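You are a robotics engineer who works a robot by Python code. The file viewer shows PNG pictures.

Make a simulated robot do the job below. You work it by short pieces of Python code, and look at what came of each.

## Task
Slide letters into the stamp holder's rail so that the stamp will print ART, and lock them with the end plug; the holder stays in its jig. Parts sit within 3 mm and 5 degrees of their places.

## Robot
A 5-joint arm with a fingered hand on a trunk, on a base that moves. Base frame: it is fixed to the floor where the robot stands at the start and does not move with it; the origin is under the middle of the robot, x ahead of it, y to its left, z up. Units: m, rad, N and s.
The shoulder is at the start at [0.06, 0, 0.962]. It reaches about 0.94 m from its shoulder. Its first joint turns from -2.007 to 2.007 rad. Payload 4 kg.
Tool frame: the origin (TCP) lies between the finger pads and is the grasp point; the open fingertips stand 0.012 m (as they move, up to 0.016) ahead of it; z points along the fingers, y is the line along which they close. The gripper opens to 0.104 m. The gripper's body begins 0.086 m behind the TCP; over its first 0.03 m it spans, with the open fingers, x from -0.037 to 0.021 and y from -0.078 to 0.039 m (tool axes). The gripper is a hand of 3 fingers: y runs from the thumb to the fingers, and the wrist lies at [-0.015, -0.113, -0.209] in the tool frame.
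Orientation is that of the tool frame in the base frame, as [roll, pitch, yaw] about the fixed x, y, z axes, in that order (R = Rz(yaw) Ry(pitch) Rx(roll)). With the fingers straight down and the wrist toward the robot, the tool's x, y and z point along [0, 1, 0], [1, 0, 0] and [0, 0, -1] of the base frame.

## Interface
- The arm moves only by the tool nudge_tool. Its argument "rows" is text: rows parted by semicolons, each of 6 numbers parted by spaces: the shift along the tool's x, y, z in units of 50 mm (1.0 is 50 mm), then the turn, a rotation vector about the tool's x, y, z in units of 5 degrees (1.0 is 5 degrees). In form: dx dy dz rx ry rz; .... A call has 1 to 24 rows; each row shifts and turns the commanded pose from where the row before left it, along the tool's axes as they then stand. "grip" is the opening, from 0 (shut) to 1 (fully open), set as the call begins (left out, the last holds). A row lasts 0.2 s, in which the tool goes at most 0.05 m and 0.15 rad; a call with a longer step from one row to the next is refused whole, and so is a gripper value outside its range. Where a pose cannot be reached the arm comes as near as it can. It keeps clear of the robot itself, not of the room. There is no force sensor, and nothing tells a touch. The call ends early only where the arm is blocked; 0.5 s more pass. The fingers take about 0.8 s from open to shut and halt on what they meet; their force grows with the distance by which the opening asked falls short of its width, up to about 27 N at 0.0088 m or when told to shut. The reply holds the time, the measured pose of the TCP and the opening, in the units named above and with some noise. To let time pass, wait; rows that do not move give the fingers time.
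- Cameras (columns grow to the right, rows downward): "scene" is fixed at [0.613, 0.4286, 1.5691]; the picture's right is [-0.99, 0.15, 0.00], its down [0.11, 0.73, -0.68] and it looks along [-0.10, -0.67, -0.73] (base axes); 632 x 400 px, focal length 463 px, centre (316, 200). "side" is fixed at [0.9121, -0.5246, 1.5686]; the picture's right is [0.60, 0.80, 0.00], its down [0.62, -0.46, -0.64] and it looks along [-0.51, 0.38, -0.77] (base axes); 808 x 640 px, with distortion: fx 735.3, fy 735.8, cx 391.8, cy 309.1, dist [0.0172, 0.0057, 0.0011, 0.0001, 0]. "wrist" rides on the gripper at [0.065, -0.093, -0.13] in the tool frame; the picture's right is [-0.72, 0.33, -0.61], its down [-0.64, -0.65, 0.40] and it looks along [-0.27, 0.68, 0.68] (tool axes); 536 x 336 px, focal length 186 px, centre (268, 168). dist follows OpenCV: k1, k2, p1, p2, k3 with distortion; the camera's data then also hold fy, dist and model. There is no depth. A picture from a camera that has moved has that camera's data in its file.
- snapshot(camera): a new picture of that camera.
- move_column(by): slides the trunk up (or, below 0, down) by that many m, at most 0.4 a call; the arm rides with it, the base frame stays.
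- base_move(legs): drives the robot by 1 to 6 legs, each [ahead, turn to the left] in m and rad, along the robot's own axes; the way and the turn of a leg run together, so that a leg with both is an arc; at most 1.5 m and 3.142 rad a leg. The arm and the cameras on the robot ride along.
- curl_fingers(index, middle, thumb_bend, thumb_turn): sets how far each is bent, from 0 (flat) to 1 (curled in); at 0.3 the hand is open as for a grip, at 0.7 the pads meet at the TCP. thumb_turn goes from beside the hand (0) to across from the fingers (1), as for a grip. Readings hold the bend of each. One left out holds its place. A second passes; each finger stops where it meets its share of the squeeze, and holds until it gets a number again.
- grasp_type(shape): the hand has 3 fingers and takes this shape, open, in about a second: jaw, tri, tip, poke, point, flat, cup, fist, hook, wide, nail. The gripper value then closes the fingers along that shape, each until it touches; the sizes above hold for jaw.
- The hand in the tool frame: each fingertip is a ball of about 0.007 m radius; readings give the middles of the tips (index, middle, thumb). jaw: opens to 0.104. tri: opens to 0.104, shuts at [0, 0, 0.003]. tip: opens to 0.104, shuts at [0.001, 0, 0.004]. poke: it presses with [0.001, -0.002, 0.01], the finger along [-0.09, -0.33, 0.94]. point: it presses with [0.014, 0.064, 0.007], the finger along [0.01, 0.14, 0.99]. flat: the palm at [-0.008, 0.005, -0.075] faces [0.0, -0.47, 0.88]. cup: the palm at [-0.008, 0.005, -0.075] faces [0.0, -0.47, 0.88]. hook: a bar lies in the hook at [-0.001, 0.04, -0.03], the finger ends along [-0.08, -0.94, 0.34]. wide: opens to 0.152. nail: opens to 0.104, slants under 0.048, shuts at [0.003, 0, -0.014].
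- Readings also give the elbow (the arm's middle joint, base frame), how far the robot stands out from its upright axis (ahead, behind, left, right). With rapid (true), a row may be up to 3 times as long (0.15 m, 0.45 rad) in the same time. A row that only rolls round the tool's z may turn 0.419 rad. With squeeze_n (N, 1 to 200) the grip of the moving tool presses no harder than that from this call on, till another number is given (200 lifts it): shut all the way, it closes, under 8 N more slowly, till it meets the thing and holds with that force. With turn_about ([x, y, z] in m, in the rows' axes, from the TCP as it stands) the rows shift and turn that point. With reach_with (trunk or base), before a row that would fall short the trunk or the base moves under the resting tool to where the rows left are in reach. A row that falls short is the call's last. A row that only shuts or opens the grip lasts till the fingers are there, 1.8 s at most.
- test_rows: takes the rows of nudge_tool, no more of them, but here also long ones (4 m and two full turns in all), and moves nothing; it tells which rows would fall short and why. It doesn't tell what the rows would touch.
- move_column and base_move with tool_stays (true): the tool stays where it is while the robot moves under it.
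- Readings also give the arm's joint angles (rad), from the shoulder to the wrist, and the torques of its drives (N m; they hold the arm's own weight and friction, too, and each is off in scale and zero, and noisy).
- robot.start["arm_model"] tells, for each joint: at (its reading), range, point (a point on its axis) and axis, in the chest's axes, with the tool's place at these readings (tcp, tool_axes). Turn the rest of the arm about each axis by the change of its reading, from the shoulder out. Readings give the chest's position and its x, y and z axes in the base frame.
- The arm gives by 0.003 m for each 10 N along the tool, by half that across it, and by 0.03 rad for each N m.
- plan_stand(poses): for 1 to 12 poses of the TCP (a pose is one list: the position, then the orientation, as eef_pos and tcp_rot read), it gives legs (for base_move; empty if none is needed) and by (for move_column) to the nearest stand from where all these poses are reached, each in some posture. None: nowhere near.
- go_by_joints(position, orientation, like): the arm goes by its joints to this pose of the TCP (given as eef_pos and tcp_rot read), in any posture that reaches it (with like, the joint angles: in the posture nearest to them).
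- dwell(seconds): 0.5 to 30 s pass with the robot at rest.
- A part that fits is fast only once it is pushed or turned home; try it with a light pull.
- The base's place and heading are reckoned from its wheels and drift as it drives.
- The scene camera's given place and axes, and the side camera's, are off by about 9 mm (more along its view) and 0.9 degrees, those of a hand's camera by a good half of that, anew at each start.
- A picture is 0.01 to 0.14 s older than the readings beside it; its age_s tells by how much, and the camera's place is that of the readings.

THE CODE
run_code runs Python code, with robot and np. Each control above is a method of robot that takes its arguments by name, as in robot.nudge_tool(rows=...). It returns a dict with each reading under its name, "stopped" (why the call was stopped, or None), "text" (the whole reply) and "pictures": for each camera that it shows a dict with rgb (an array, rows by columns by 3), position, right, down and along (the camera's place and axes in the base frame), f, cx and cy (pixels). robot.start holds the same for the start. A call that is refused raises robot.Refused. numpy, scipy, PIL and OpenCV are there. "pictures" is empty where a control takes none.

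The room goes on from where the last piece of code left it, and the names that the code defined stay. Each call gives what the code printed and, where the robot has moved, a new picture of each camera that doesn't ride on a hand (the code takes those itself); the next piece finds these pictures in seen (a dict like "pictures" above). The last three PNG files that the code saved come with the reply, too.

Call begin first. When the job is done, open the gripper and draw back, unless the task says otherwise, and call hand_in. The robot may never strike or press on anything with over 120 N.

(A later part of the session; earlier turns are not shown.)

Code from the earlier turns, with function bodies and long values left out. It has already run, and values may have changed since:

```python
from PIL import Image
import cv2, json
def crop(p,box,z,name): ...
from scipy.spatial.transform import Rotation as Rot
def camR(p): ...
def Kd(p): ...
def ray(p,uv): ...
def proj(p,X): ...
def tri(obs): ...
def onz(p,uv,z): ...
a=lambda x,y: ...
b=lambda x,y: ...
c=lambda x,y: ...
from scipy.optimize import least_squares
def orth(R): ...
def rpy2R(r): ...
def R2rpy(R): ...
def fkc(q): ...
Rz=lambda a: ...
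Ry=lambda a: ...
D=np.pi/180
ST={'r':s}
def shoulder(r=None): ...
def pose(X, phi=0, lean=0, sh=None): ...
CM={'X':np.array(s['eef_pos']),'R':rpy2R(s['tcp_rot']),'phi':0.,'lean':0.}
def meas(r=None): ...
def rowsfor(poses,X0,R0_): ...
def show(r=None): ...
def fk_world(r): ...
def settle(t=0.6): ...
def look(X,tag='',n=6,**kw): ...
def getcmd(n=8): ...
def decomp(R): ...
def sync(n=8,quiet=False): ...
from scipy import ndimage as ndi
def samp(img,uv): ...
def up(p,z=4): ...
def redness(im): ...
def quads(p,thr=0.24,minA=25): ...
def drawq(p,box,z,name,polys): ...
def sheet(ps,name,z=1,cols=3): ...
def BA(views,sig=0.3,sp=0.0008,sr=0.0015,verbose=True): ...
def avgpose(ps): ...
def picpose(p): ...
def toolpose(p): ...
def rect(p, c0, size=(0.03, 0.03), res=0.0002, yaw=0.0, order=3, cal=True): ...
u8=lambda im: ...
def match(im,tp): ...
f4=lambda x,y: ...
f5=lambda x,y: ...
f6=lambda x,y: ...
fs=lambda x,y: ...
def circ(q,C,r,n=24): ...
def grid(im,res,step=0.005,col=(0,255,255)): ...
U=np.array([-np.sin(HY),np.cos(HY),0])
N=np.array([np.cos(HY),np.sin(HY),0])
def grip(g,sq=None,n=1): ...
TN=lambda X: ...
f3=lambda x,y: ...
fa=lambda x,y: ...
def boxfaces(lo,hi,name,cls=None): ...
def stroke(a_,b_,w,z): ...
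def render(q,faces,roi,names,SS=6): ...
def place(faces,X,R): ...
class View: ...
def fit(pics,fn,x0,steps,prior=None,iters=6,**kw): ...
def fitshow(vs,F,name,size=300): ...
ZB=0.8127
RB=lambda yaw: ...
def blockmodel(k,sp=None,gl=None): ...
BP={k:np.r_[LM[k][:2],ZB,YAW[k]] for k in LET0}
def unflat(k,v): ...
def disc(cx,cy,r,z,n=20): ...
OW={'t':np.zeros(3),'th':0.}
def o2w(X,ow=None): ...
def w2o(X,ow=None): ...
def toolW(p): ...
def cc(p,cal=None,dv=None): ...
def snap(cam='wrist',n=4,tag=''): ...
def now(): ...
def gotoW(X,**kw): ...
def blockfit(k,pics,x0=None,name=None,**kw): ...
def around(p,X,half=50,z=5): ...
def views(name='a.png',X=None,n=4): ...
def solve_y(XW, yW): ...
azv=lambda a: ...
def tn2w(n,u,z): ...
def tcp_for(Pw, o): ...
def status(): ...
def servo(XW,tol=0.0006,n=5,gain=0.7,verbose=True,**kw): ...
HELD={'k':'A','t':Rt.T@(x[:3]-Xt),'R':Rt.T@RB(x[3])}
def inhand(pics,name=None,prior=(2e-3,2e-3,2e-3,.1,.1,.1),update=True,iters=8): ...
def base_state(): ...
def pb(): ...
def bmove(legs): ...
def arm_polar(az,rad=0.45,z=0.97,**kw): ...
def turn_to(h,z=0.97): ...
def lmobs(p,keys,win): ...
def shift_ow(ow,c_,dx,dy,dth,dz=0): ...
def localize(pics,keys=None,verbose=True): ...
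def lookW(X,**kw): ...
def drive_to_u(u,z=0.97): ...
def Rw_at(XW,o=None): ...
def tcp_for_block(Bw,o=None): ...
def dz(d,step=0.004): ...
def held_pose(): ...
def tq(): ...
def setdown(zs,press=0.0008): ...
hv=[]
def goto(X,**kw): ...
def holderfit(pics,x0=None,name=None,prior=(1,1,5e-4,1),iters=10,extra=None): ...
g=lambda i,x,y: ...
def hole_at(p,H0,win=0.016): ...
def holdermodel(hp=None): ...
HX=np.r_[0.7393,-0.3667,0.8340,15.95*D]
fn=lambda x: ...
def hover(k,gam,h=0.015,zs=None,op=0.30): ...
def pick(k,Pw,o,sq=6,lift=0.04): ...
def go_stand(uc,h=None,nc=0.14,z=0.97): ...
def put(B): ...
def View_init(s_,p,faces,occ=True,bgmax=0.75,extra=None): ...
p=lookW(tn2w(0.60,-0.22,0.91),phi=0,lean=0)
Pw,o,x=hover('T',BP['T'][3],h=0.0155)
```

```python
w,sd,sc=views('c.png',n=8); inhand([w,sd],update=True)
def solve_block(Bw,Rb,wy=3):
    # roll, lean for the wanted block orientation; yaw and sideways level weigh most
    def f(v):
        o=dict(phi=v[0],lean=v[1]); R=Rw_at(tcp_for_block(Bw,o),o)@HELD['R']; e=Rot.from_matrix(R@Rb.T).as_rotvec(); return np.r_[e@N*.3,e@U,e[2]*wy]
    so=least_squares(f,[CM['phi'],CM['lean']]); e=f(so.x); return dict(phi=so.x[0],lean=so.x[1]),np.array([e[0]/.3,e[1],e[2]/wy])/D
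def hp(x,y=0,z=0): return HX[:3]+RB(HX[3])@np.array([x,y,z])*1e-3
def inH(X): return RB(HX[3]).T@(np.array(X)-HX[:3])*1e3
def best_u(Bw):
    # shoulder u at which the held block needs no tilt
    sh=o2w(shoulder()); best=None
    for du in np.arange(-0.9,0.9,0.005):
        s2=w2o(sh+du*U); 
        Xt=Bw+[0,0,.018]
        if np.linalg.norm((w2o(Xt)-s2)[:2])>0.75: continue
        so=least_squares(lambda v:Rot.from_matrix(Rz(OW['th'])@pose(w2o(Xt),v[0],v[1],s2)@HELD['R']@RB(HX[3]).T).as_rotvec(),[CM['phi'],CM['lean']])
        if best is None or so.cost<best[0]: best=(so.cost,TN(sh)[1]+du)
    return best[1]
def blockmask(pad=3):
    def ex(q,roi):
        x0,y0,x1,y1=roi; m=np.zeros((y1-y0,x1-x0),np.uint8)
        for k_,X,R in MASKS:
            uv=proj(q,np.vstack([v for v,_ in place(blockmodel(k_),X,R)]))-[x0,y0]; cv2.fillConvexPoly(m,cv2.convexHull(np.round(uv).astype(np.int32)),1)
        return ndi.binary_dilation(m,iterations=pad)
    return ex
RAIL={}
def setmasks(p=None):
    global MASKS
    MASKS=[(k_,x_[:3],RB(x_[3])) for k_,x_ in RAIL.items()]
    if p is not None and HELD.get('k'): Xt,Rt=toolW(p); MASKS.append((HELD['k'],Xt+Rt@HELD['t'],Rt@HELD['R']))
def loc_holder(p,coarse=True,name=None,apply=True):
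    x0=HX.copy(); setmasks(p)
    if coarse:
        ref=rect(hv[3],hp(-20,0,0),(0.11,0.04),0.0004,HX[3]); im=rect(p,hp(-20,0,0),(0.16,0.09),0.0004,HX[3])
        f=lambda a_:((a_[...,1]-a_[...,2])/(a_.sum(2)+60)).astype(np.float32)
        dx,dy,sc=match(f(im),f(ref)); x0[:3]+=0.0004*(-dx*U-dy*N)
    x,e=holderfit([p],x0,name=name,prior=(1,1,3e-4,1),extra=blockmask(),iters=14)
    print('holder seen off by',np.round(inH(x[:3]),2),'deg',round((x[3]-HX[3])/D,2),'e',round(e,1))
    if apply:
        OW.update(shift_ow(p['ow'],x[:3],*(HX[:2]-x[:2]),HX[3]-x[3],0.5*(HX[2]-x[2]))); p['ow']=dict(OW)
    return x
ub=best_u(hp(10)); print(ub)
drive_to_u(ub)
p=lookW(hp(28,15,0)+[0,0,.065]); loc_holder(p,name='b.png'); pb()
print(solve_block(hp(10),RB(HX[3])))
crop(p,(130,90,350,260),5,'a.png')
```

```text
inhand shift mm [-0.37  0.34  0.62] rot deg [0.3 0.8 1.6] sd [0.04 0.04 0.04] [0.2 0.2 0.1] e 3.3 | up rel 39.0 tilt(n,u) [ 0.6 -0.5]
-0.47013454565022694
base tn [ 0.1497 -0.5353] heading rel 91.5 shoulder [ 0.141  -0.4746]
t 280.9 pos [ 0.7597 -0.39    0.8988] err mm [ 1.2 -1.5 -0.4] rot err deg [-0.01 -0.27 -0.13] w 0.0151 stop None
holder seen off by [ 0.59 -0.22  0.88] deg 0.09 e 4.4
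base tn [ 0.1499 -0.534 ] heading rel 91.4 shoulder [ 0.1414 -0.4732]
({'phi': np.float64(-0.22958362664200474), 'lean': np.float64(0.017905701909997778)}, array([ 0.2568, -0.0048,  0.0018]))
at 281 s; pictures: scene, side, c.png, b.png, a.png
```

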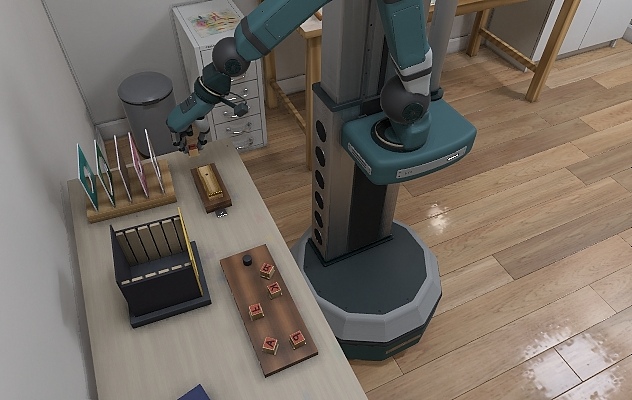

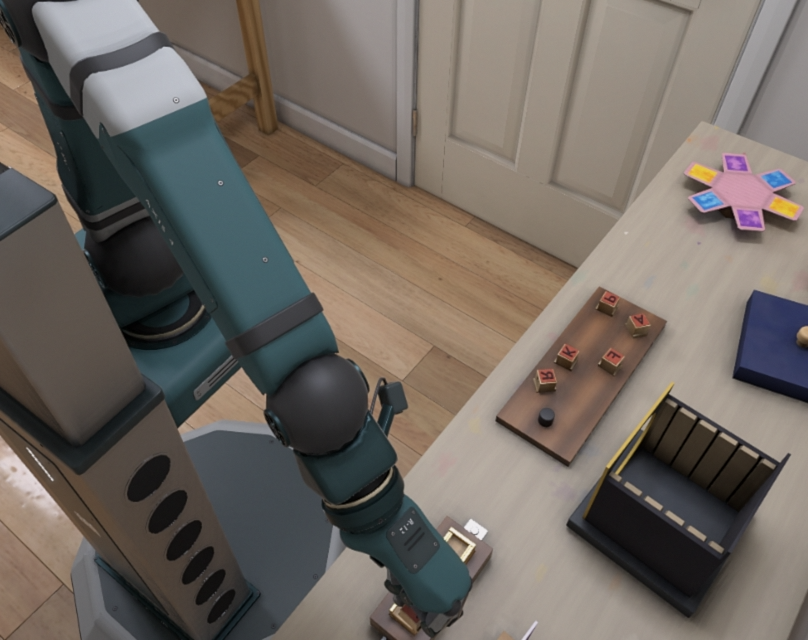

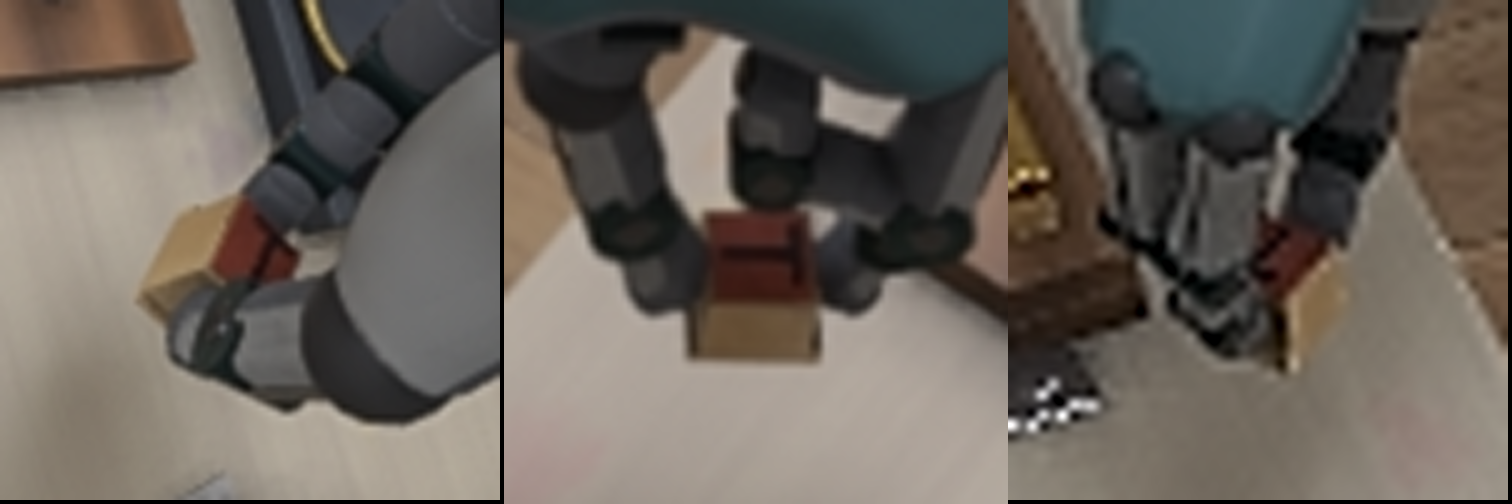

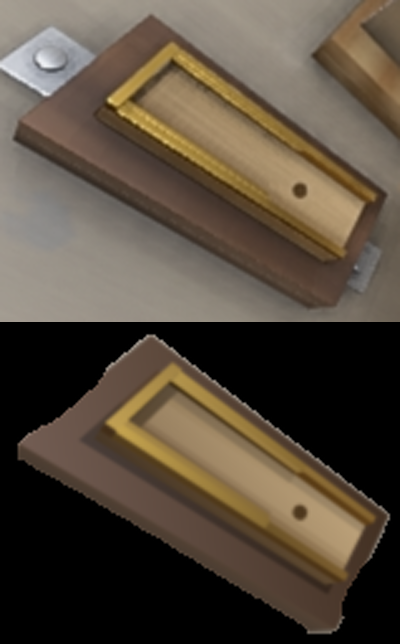

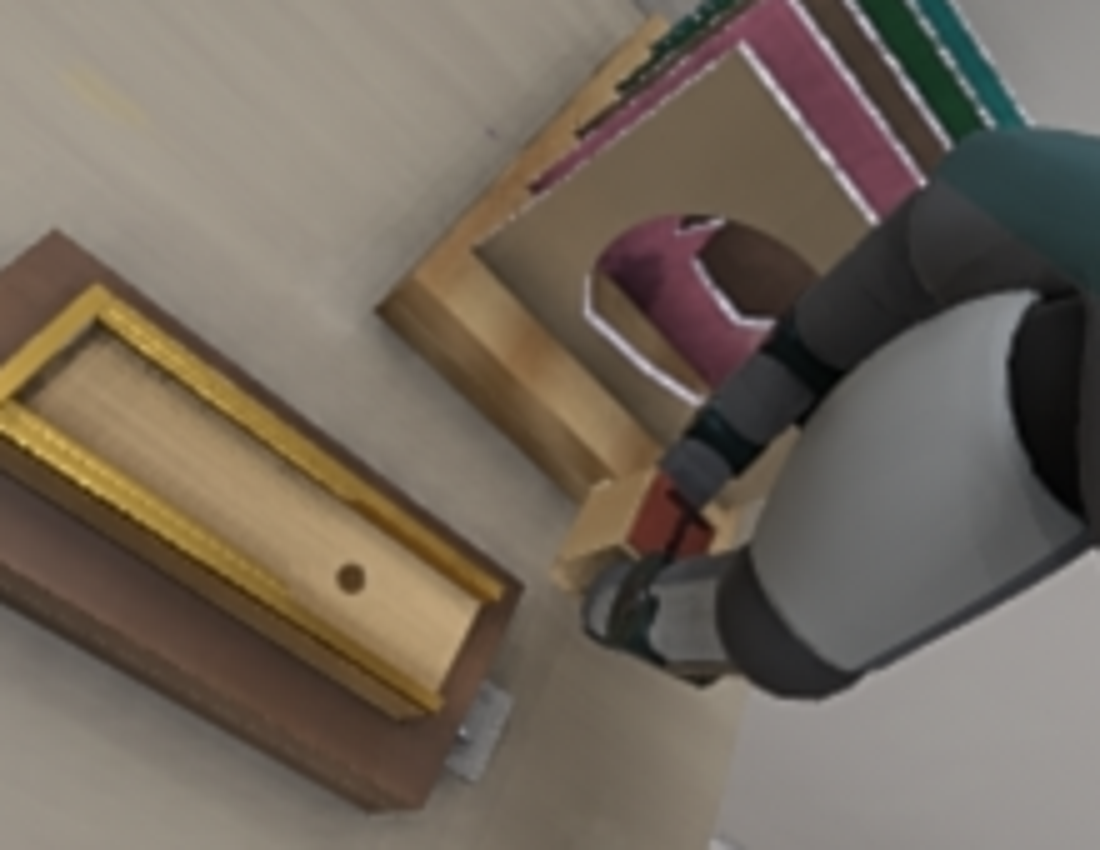

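```python
def rel(n=6,name=None,quiet=False,zfix=True):
    p=snap(n=n); setmasks(p)
    x,e=holderfit([p],name=name,prior=(1,1,3e-4,.2*D),extra=blockmask(),iters=8)
    Xt,Rt=toolW(p); X=Xt+Rt@HELD['t']; R=Rt@HELD['R']; Rh=RB(x[3])
    d=Rh.T@(X-x[:3])*1e3; a_=Rot.from_matrix(Rh.T@R).as_rotvec()/D
    if not quiet: print('in holder frame mm',np.round(d,2),'deg',np.round(a_,1),'| holder fit off',np.round(inH(x[:3]),2),'e',round(e,1),'| meas-cmd',np.round(RB(HX[3]).T@Rz(OW['th'])@(now()[0]-CM['X'])*1e3,1),'tq',tq())
    return d,a_,p
def nud(dx=0,dy=0,dz_=0,step=0.003,**kw):
    d=Rz(-OW['th'])@RB(HX[3])@np.array([dx,dy,dz_])*1e-3
    goto(CM['X']+d,step=step,quiet=True,**kw); settle()
o,e=solve_block(hp(8),RB(HX[3])); print(o,e)
gotoW(tcp_for_block(hp(8,0,25),o),quiet=True,**o); servo(tcp_for_block(hp(8,0,10),o),step=.008,n=3)
d,a_,p=rel(name='b.png'); w,sd,sc=views('a.png',n=8); inhand([w,sd],'c.png',update=False); inhand([w],update=False);
```

```text
{'phi': np.float64(-0.22501787980325128), 'lean': np.float64(0.017375324799598052)} [ 0.4207 -0.0077  0.003 ]
  servo [[1.4, 0.8, -1.5], [-0.1, 0.2, -0.2]]
in holder frame mm [ 8.5   0.2  10.04] deg [-0.2  0.6 -0.2] | holder fit off [-0.13 -0.22 -0.43] e 4.6 | meas-cmd [ 0.5 -1.   1.3] tq [  0.26 -10.18  -7.35  -0.65   0.03]
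inhand shift mm [-0.23 -0.11 -0.27] rot deg [-0.5  1.1 -1.5] sd [0.07 0.05 0.07] [0.3 0.3 0.2] e 3.0 | up rel -1.7 tilt(n,u) [ 1.3 -0.3]
inhand shift mm [-0.09 -0.09 -0.52] rot deg [ 0.7  1.  -0.8] sd [0.13 0.07 0.15] [0.3 0.3 0.3] e 3.3 | up rel -0.9 tilt(n,u) [ 1.  -1.5]
at 284 s; pictures: scene, side, b.png, a.png, c.png
```

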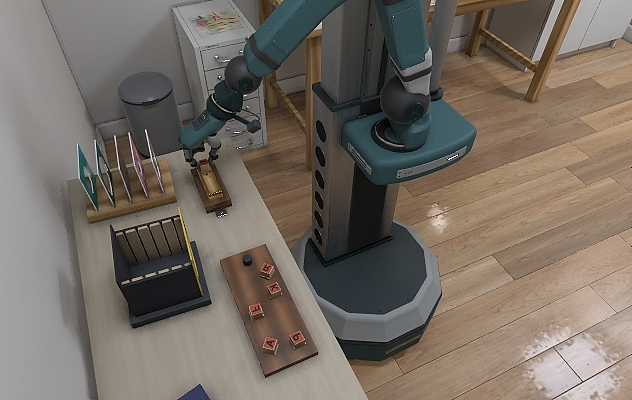

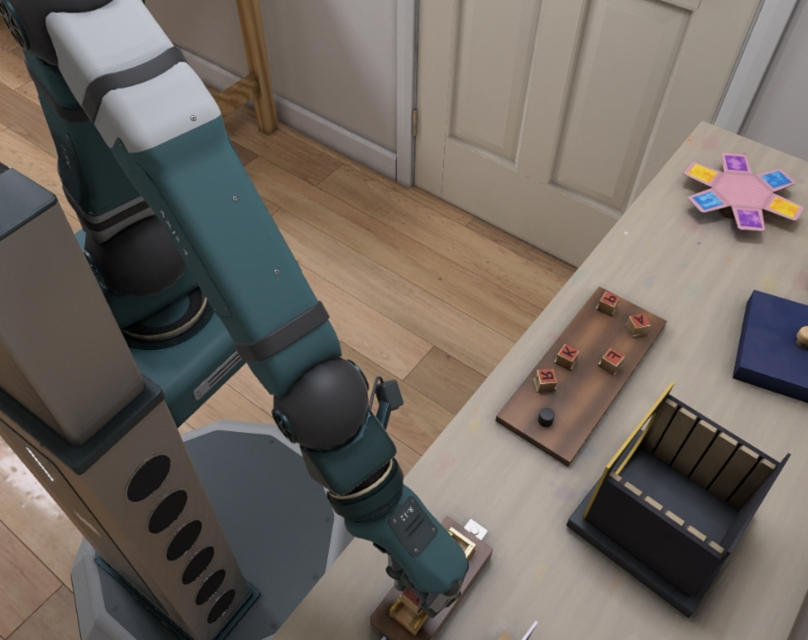

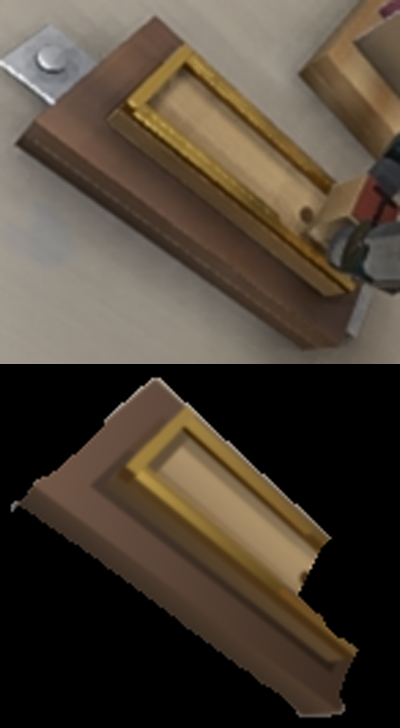

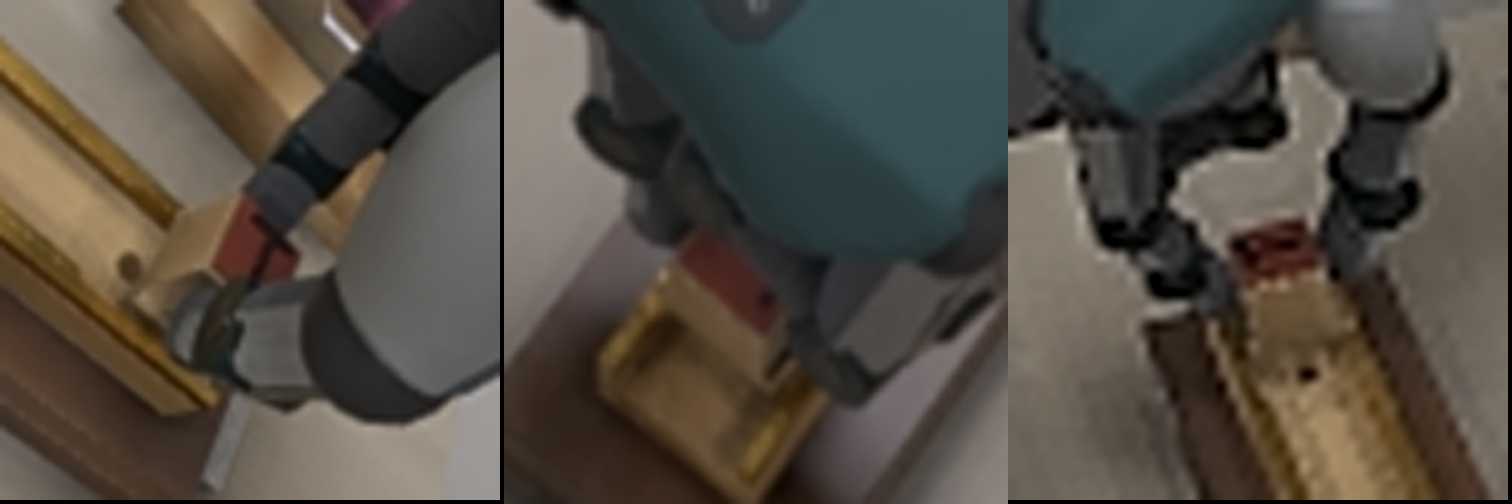

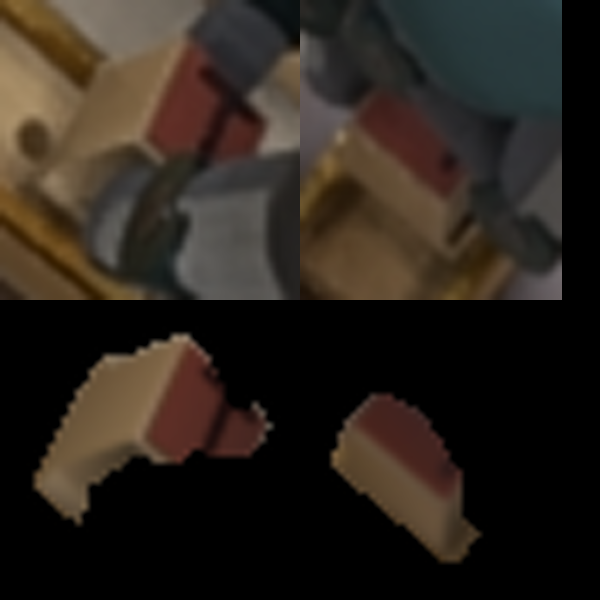

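```python
HELD['R']=Rot.from_rotvec(toolW(p)[1].T@np.array([0,0.,-0.7*D])).as_matrix()@HELD['R']
o,e=solve_block(hp(8),RB(HX[3])); gotoW(o2w(CM['X']),quiet=True,**o); settle(); d,a_,p=rel()
def lower_in(zend=0.0,x0=8,y0=0):
    global d,a_,p
    d,a_,p=rel(quiet=True); t0=tq()[3]
    for i in range(16):
        ey=y0-d[1]
        if d[2]>6.8:
            dzz=0 if abs(ey)>0.45 and d[2]<9 else -min(1.5,max(1.0,d[2]-7.5))
        else: dzz=-min(1.5,max(0.7,d[2]-zend))
        nud(0,0.7*np.clip(ey,-1,1) if abs(ey)>0.2 else 0,dzz); d,a_,p=rel()
        if tq()[3]-t0>0.09: print('contact at',round(d[2],1)); break
        if d[2]<zend-0.5: break
lower_in()
w,sd,sc=views('a.png',n=8); inhand([w,sd],'c.png',update=False);
```

```text
in holder frame mm [ 8.74  0.49 10.06] deg [-0.1  0.  -0.1] | holder fit off [-0.64 -0.31 -0.15] e 4.6 | meas-cmd [ 0.3 -1.1  0.8] tq [  0.35 -10.16  -7.35  -0.64   0.04]
in holder frame mm [8.78 0.2  8.41] deg [-0.  -0.  -0.1] | holder fit off [-0.86  0.51 -0.31] e 4.7 | meas-cmd [ 0.2 -0.6  0.3] tq [  0.34 -10.35  -7.37  -0.64   0.03]
in holder frame mm [ 8.28 -0.23  7.52] deg [ 0.  -0.  -0.1] | holder fit off [-0.08  0.05  0.45] e 4.7 | meas-cmd [ 0.  -0.9  1.5] tq [ 0.33 -9.97 -7.39 -0.64  0.04]
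in holder frame mm [7.93 0.97 6.73] deg [-0.   0.  -0.1] | holder fit off [-0.51 -0.51 -0.05] e 4.6 | meas-cmd [-0.3 -0.7  1. ] tq [  0.32 -10.34  -7.26  -0.65   0.02]
in holder frame mm [7.51 0.37 4.03] deg [ 0.   0.1 -0.1] | holder fit off [-0.58 -0.36  0.43] e 4.5 | meas-cmd [-0.4 -0.5  0.1] tq [  0.46 -10.2   -7.37  -0.67   0.04]
in holder frame mm [ 7.95 -1.34  3.24] deg [-0.1 -0.  -0.1] | holder fit off [ 0.01  0.07 -0.06] e 4.5 | meas-cmd [ 0.2 -1.4  0.6] tq [ 0.65 -9.19 -6.29 -0.36 -0.01]
contact at 3.2
inhand shift mm [-0.47  0.55  0.7 ] rot deg [ 2.8  0.6 -0.5] sd [0.07 0.04 0.08] [0.3 0.3 0.2] e 3.3 | up rel -0.5 tilt(n,u) [-0.1 -2.9]
at 291 s; pictures: scene, side, a.png, c.png
```

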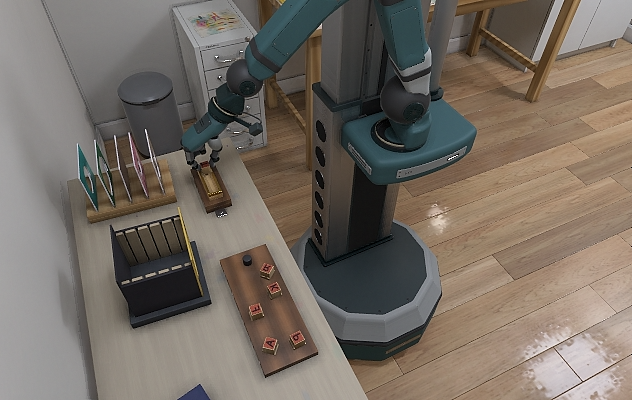

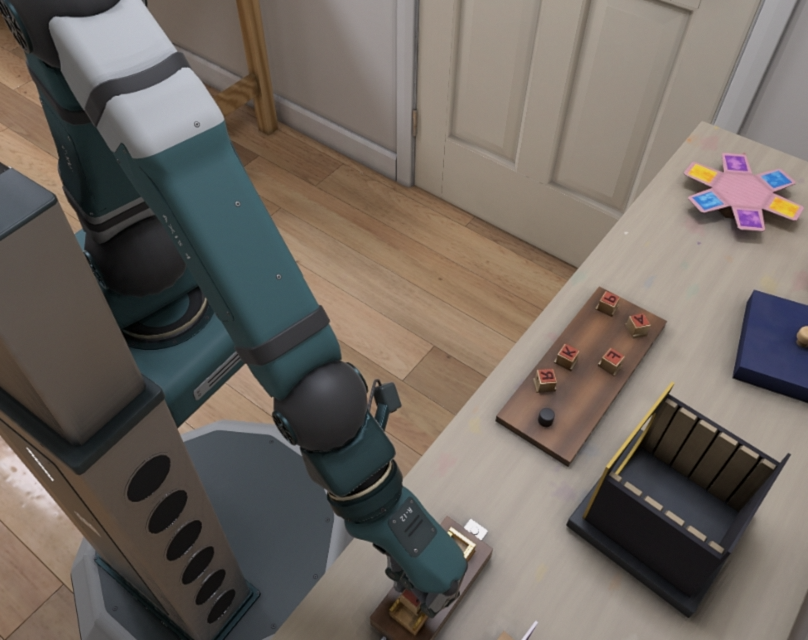

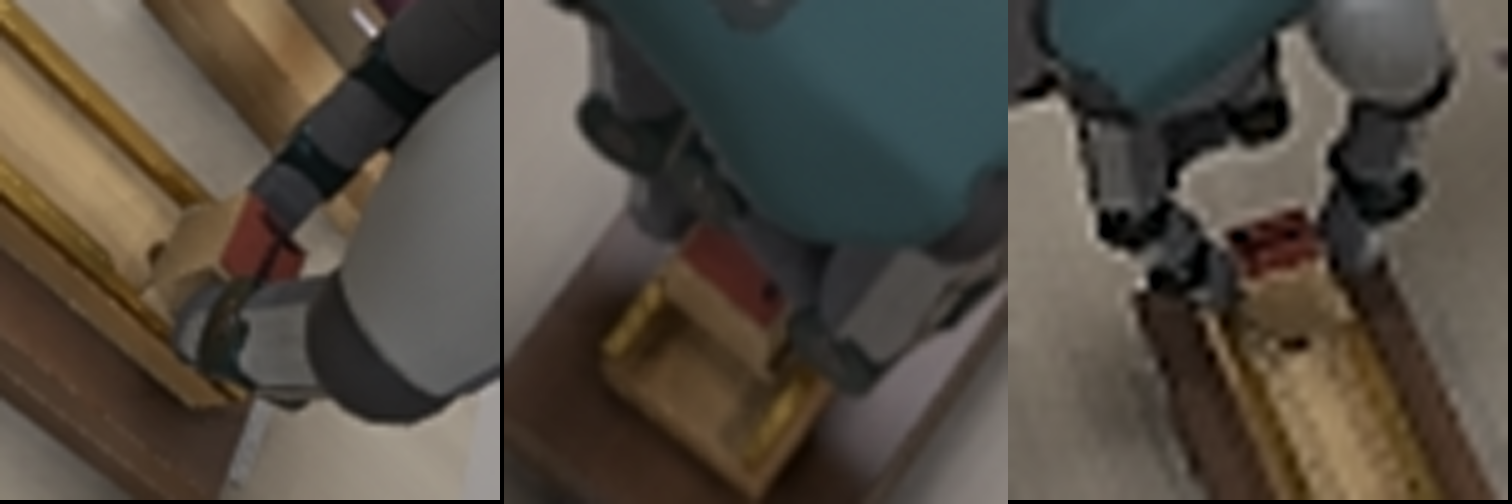

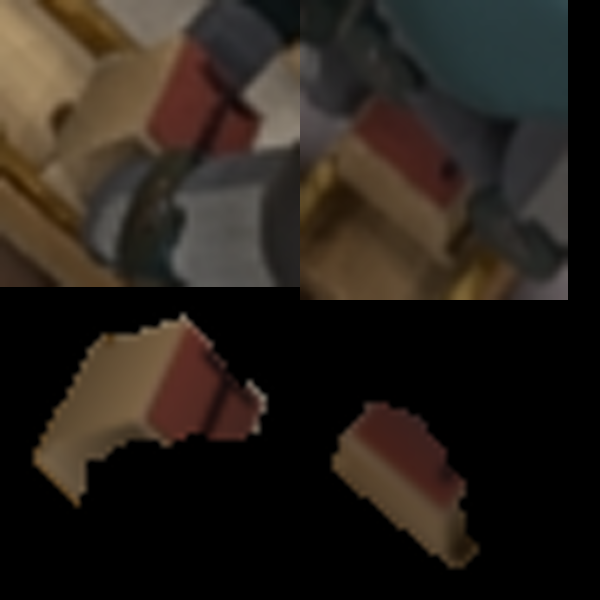

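```python
def overlay(p,faces,X,half=35,z=14,col=(0,255,0)):
    q=cc(p); uv=proj(q,X)[0]; box=np.array([int(uv[0])-half,int(uv[1])-half,int(uv[0])+half,int(uv[1])+half])
    im=Image.fromarray(p['rgb']).crop(tuple(box)); im=np.array(im.resize((int(im.width*z),int(im.height*z)),Image.BICUBIC)); raw=im.copy()
    for v,c_ in faces:
        u=proj(q,v)
        if (u[:,0]*np.roll(u[:,1],-1)-u[:,1]*np.roll(u[:,0],-1)).sum()>=0 or c_ in('g','ign') or c_.startswith(('sh','js')): continue
        cv2.polylines(im,[(((u+.5-box[:2])*z-.5)*16).astype(np.int32)],True,col if not c_.startswith('B') else (0,255,255),1,cv2.LINE_AA,4)
    return np.hstack([raw,im])
Xt,Rt=toolW(w); Xb,Rb_=inhand([w,sd],update=False); print(inH(Xb))
Fh=place(holdermodel(),HX[:3],RB(HX[3])); Fb=[(v,'B'+c_) for v,c_ in place(blockmodel('T'),Xb,Rb_) if c_ not in('g','ign')]
Image.fromarray(overlay(w,Fh+Fb,Xb,30,13)).save('a.png'); Image.fromarray(overlay(sd,Fh+Fb,Xb,30,13)).save('b.png'); crop(hv[4],(130,160,290,300),7,'c.png')
```

```text
inhand shift mm [-0.47  0.55  0.7 ] rot deg [ 2.8  0.6 -0.5] sd [0.07 0.04 0.08] [0.3 0.3 0.2] e 3.3 | up rel -0.5 tilt(n,u) [-0.1 -2.9]
[ 6.5465 -1.4989  3.9002]
at 291 s; pictures: a.png, b.png, c.png
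```

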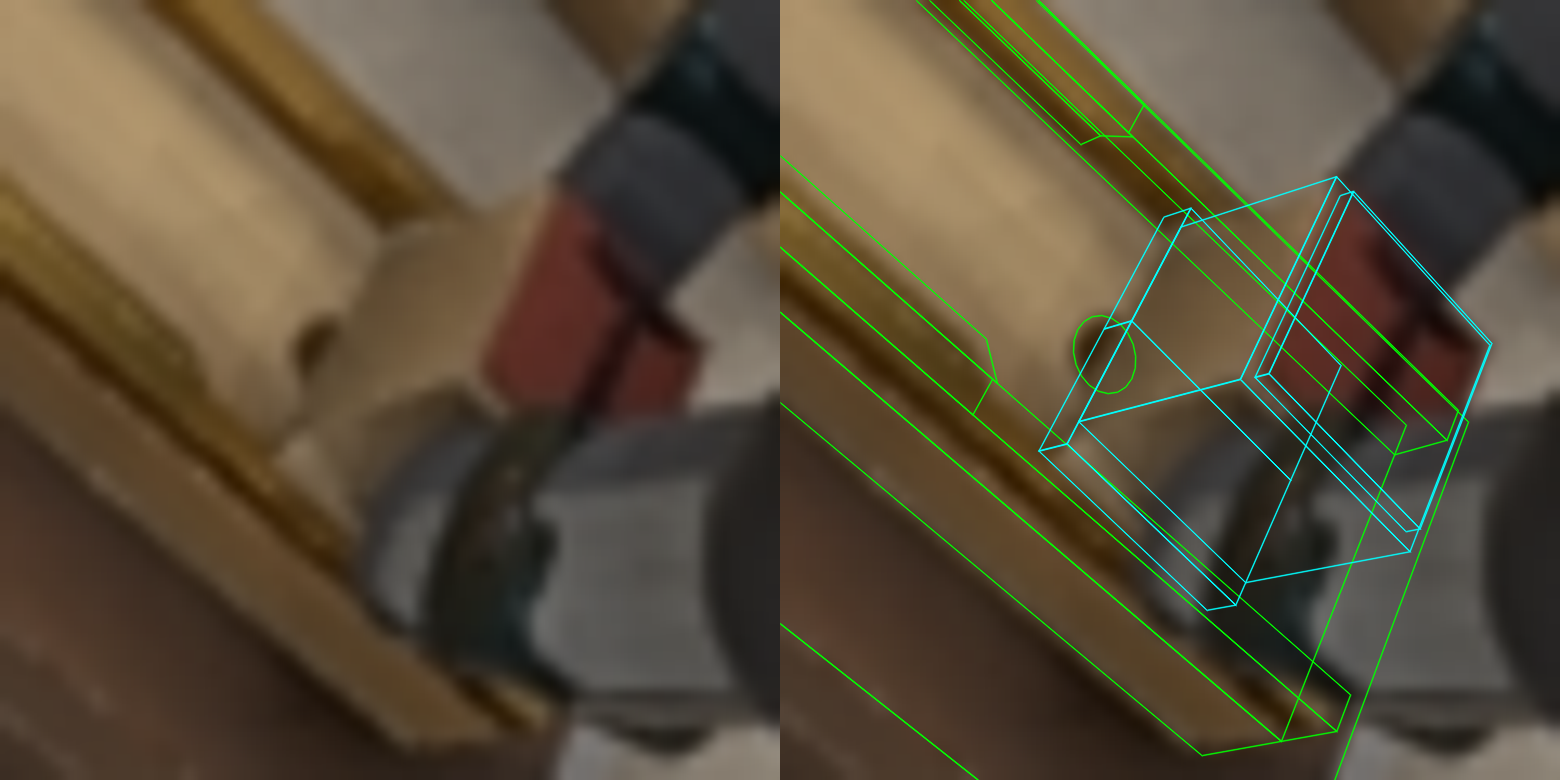

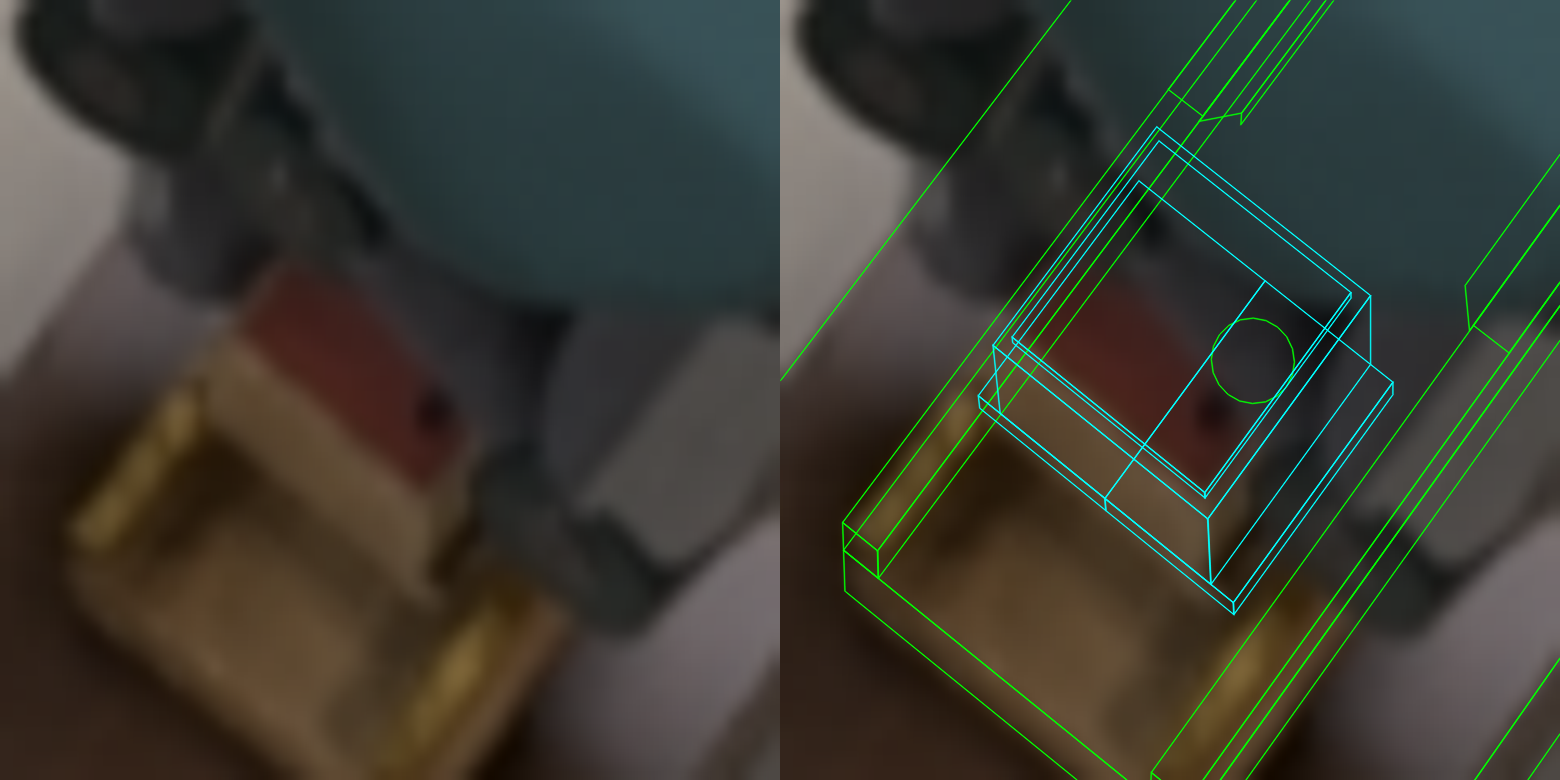

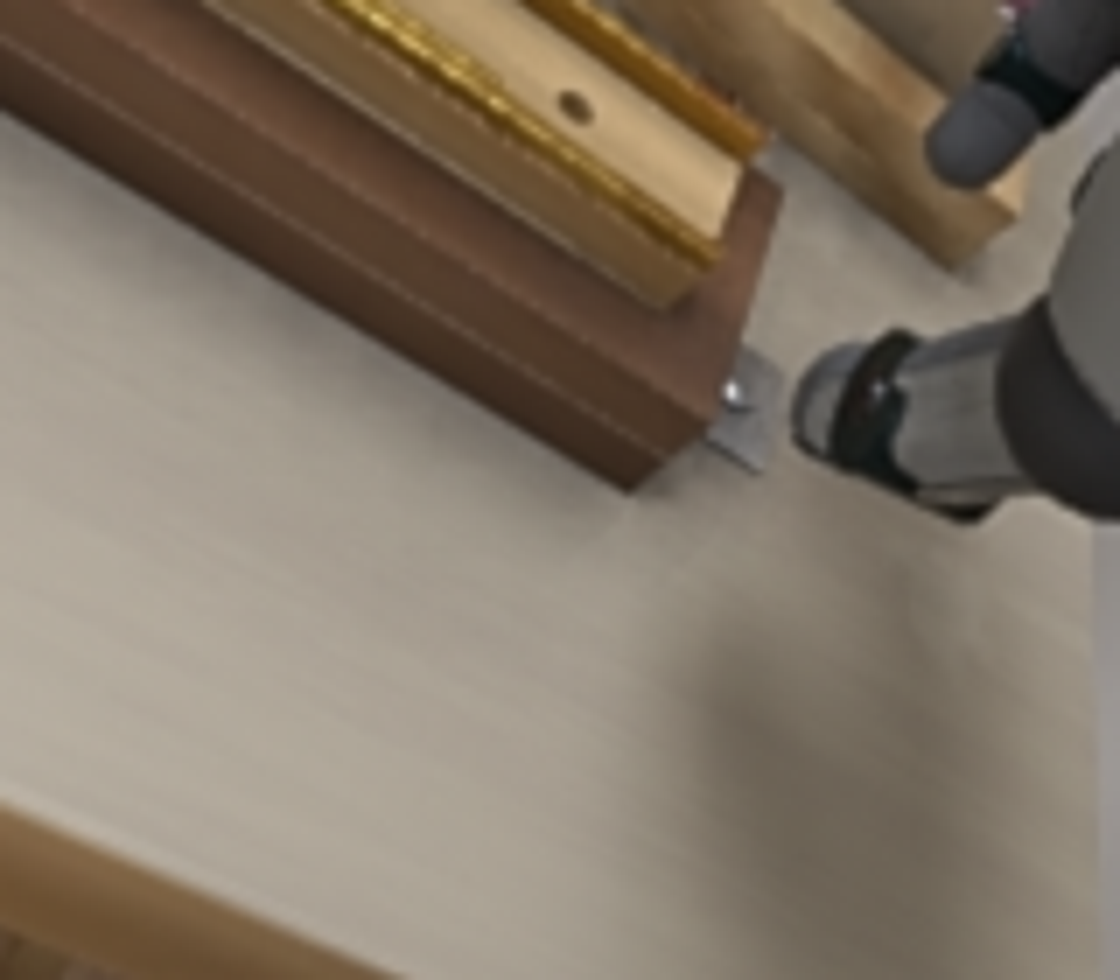

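```python
nud(0,0.8,0.6); d,a_,p=rel()
for i in range(3):
    if abs(d[1])<0.35: break
    nud(0,np.clip(-0.6*d[1],-.6,.6),0); d,a_,p=rel()
for i in range(6):
    nud(0,0 if abs(d[1])<0.3 else np.clip(-0.4*d[1],-.4,.4),-0.9); d,a_,p=rel()
    if tq()[3]>-0.55 or d[2]<-0.5: break
w,sd,sc=views('a.png',n=8); Xb,Rb_=inhand([w,sd],update=False); print(inH(Xb))
Fb=[(v,'B'+c_) for v,c_ in place(blockmodel('T'),Xb,Rb_) if c_ not in('g','ign')]
Image.fromarray(overlay(w,Fh+Fb,Xb,30,13)).save('b.png')
```

```text
in holder frame mm [7.55 0.02 2.99] deg [-0.1  0.  -0.2] | holder fit off [-0.37  0.03  0.22] e 4.6 | meas-cmd [-0.2 -0.7  0.6] tq [ 0.35 -9.98 -7.02 -0.66  0.05]
in holder frame mm [8.96 0.41 3.04] deg [-0.1 -0.1 -0.2] | holder fit off [-0.4   0.02  0.19] e 4.6 | meas-cmd [ 0.8 -0.3  0.9] tq [  0.44 -10.35  -7.09  -0.64   0.  ]
in holder frame mm [9.   0.99 1.22] deg [-0.1 -0.1 -0.2] | holder fit off [-0.49 -0.97  0.21] e 4.7 | meas-cmd [ 0.5 -0.6  0.6] tq [  0.42 -10.38  -7.16  -0.63   0.05]
in holder frame mm [8.58 0.21 0.89] deg [-0.  -0.  -0.1] | holder fit off [-0.47 -0.17  0.11] e 4.4 | meas-cmd [ 0.6 -0.1  0.6] tq [  0.41 -10.08  -6.86  -0.5    0.03]
inhand shift mm [-0.49  0.16  0.29] rot deg [-1.2  0.8 -0.5] sd [0.05 0.05 0.06] [0.3 0.3 0.2] e 3.0 | up rel -0.5 tilt(n,u) [1.1 1. ]
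[ 8.0541 -0.6734  1.2891]
at 295 s; pictures: scene, side, a.png, b.png
```

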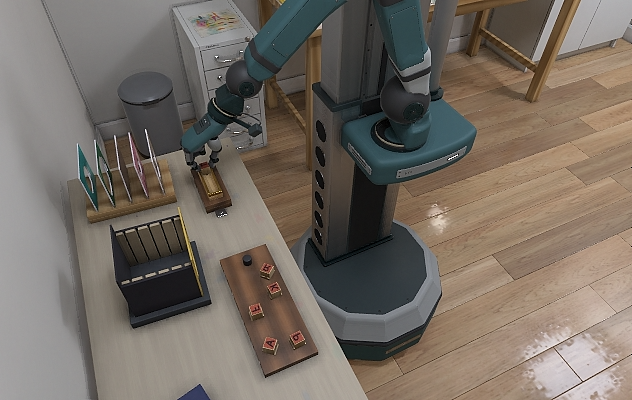

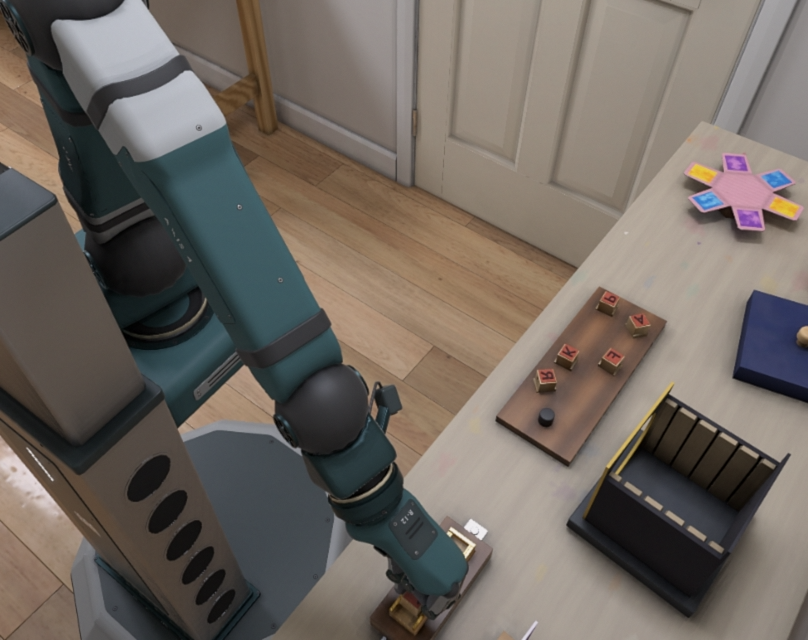

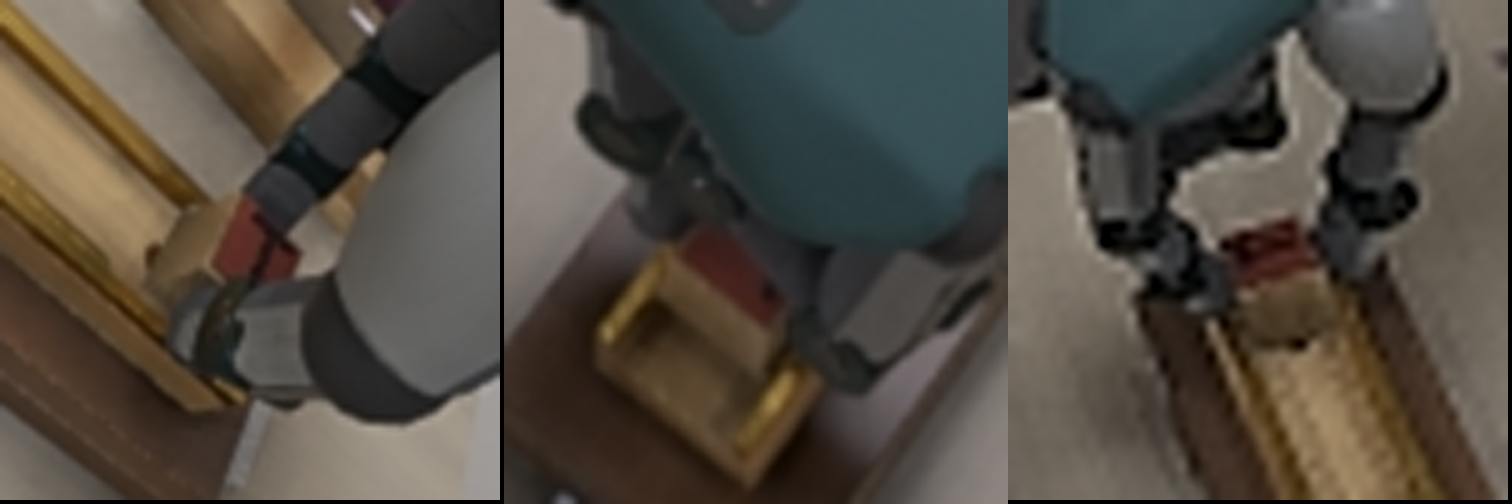

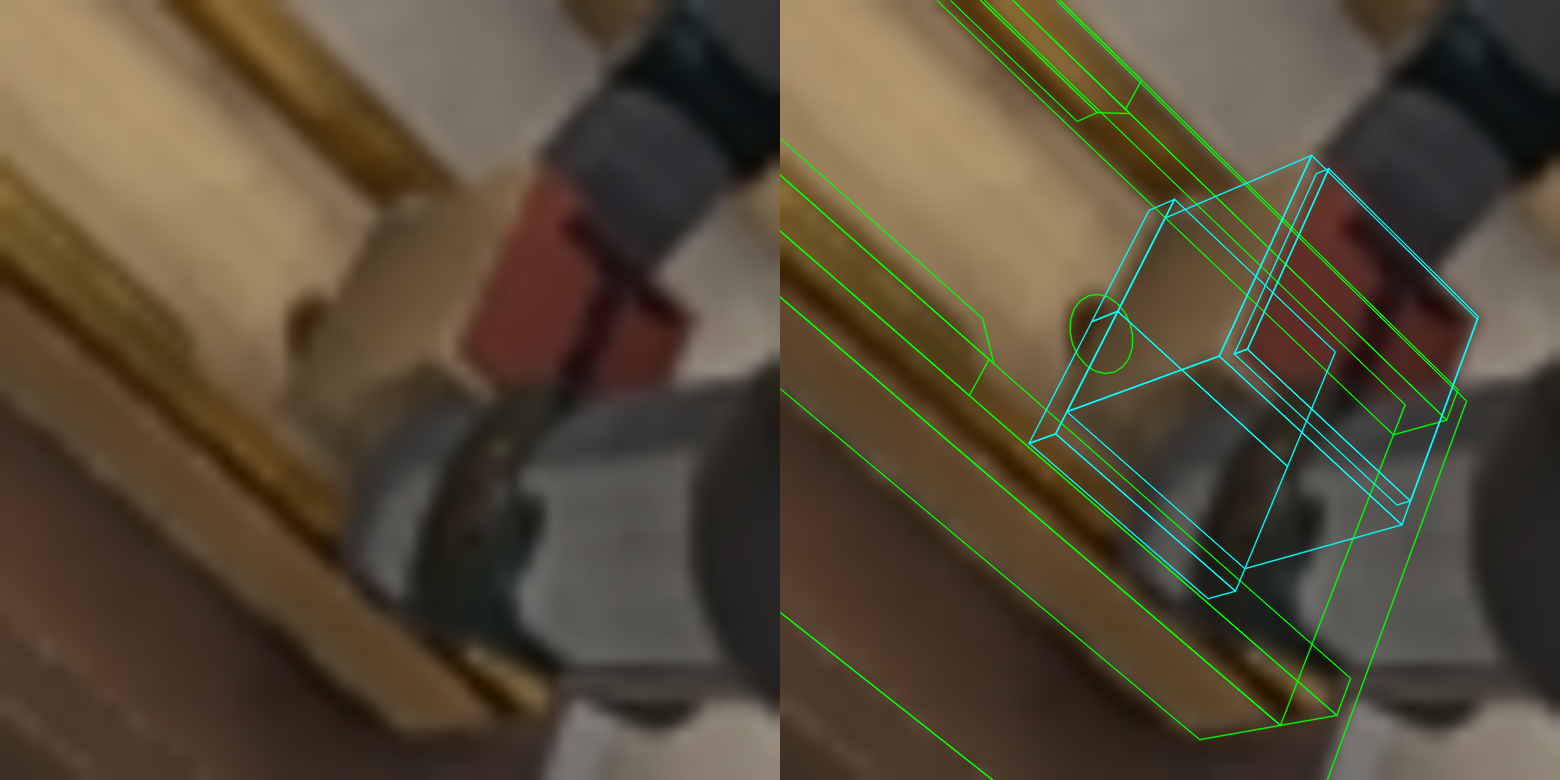

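```python
def railfit(k,x0,pics,name=None):
    x,e=blockfit(k,pics,x0,name=name,sz=6e-4); print(k,'in holder frame',np.round(inH(x[:3]),2),'yaw',round((x[3]-HX[3])/D,1),'e',round(e,1)); RAIL[k]=x; return x
Xh,Rh=held_pose(); grip(0.30); settle(); dz(0.04,0.008); HELD['k']=None
RAIL['T']=np.r_[hp(8),HX[3]]
p=lookW(hp(35,10,60),phi=0,lean=0); sd=snap('side'); loc_holder(p,coarse=False)
railfit('T',RAIL['T'],[p],'b.png')
ST['r']=robot.grasp_type(shape='poke'); print(ST['r']['fingertips'],ST['r']['bend'])
w,sd,sc=views('a.png'); crop(p,(130,90,350,260),5,'c.png')
```

```text
t 300.6 pos [ 0.7564 -0.3976  0.8954] err mm [ 0.8 -0.4  0.8] rot err deg [ 0.11 -0.03 -0.02] w 0.0333 stop None
holder seen off by [-0.22 -0.29 -0.61] deg 0.01 e 4.6
T in holder frame [ 9.71  0.02 -1.64] yaw 0.3 e 3.9
[[0.0017, 0.0032, 0.0035], [-0.0094, -0.0025, -0.0439], [0.0118, 0.0013, -0.0379]] [0.7, 0.91, 1.0, 0.92]
at 302 s; pictures: scene, side, b.png, a.png, c.png
```

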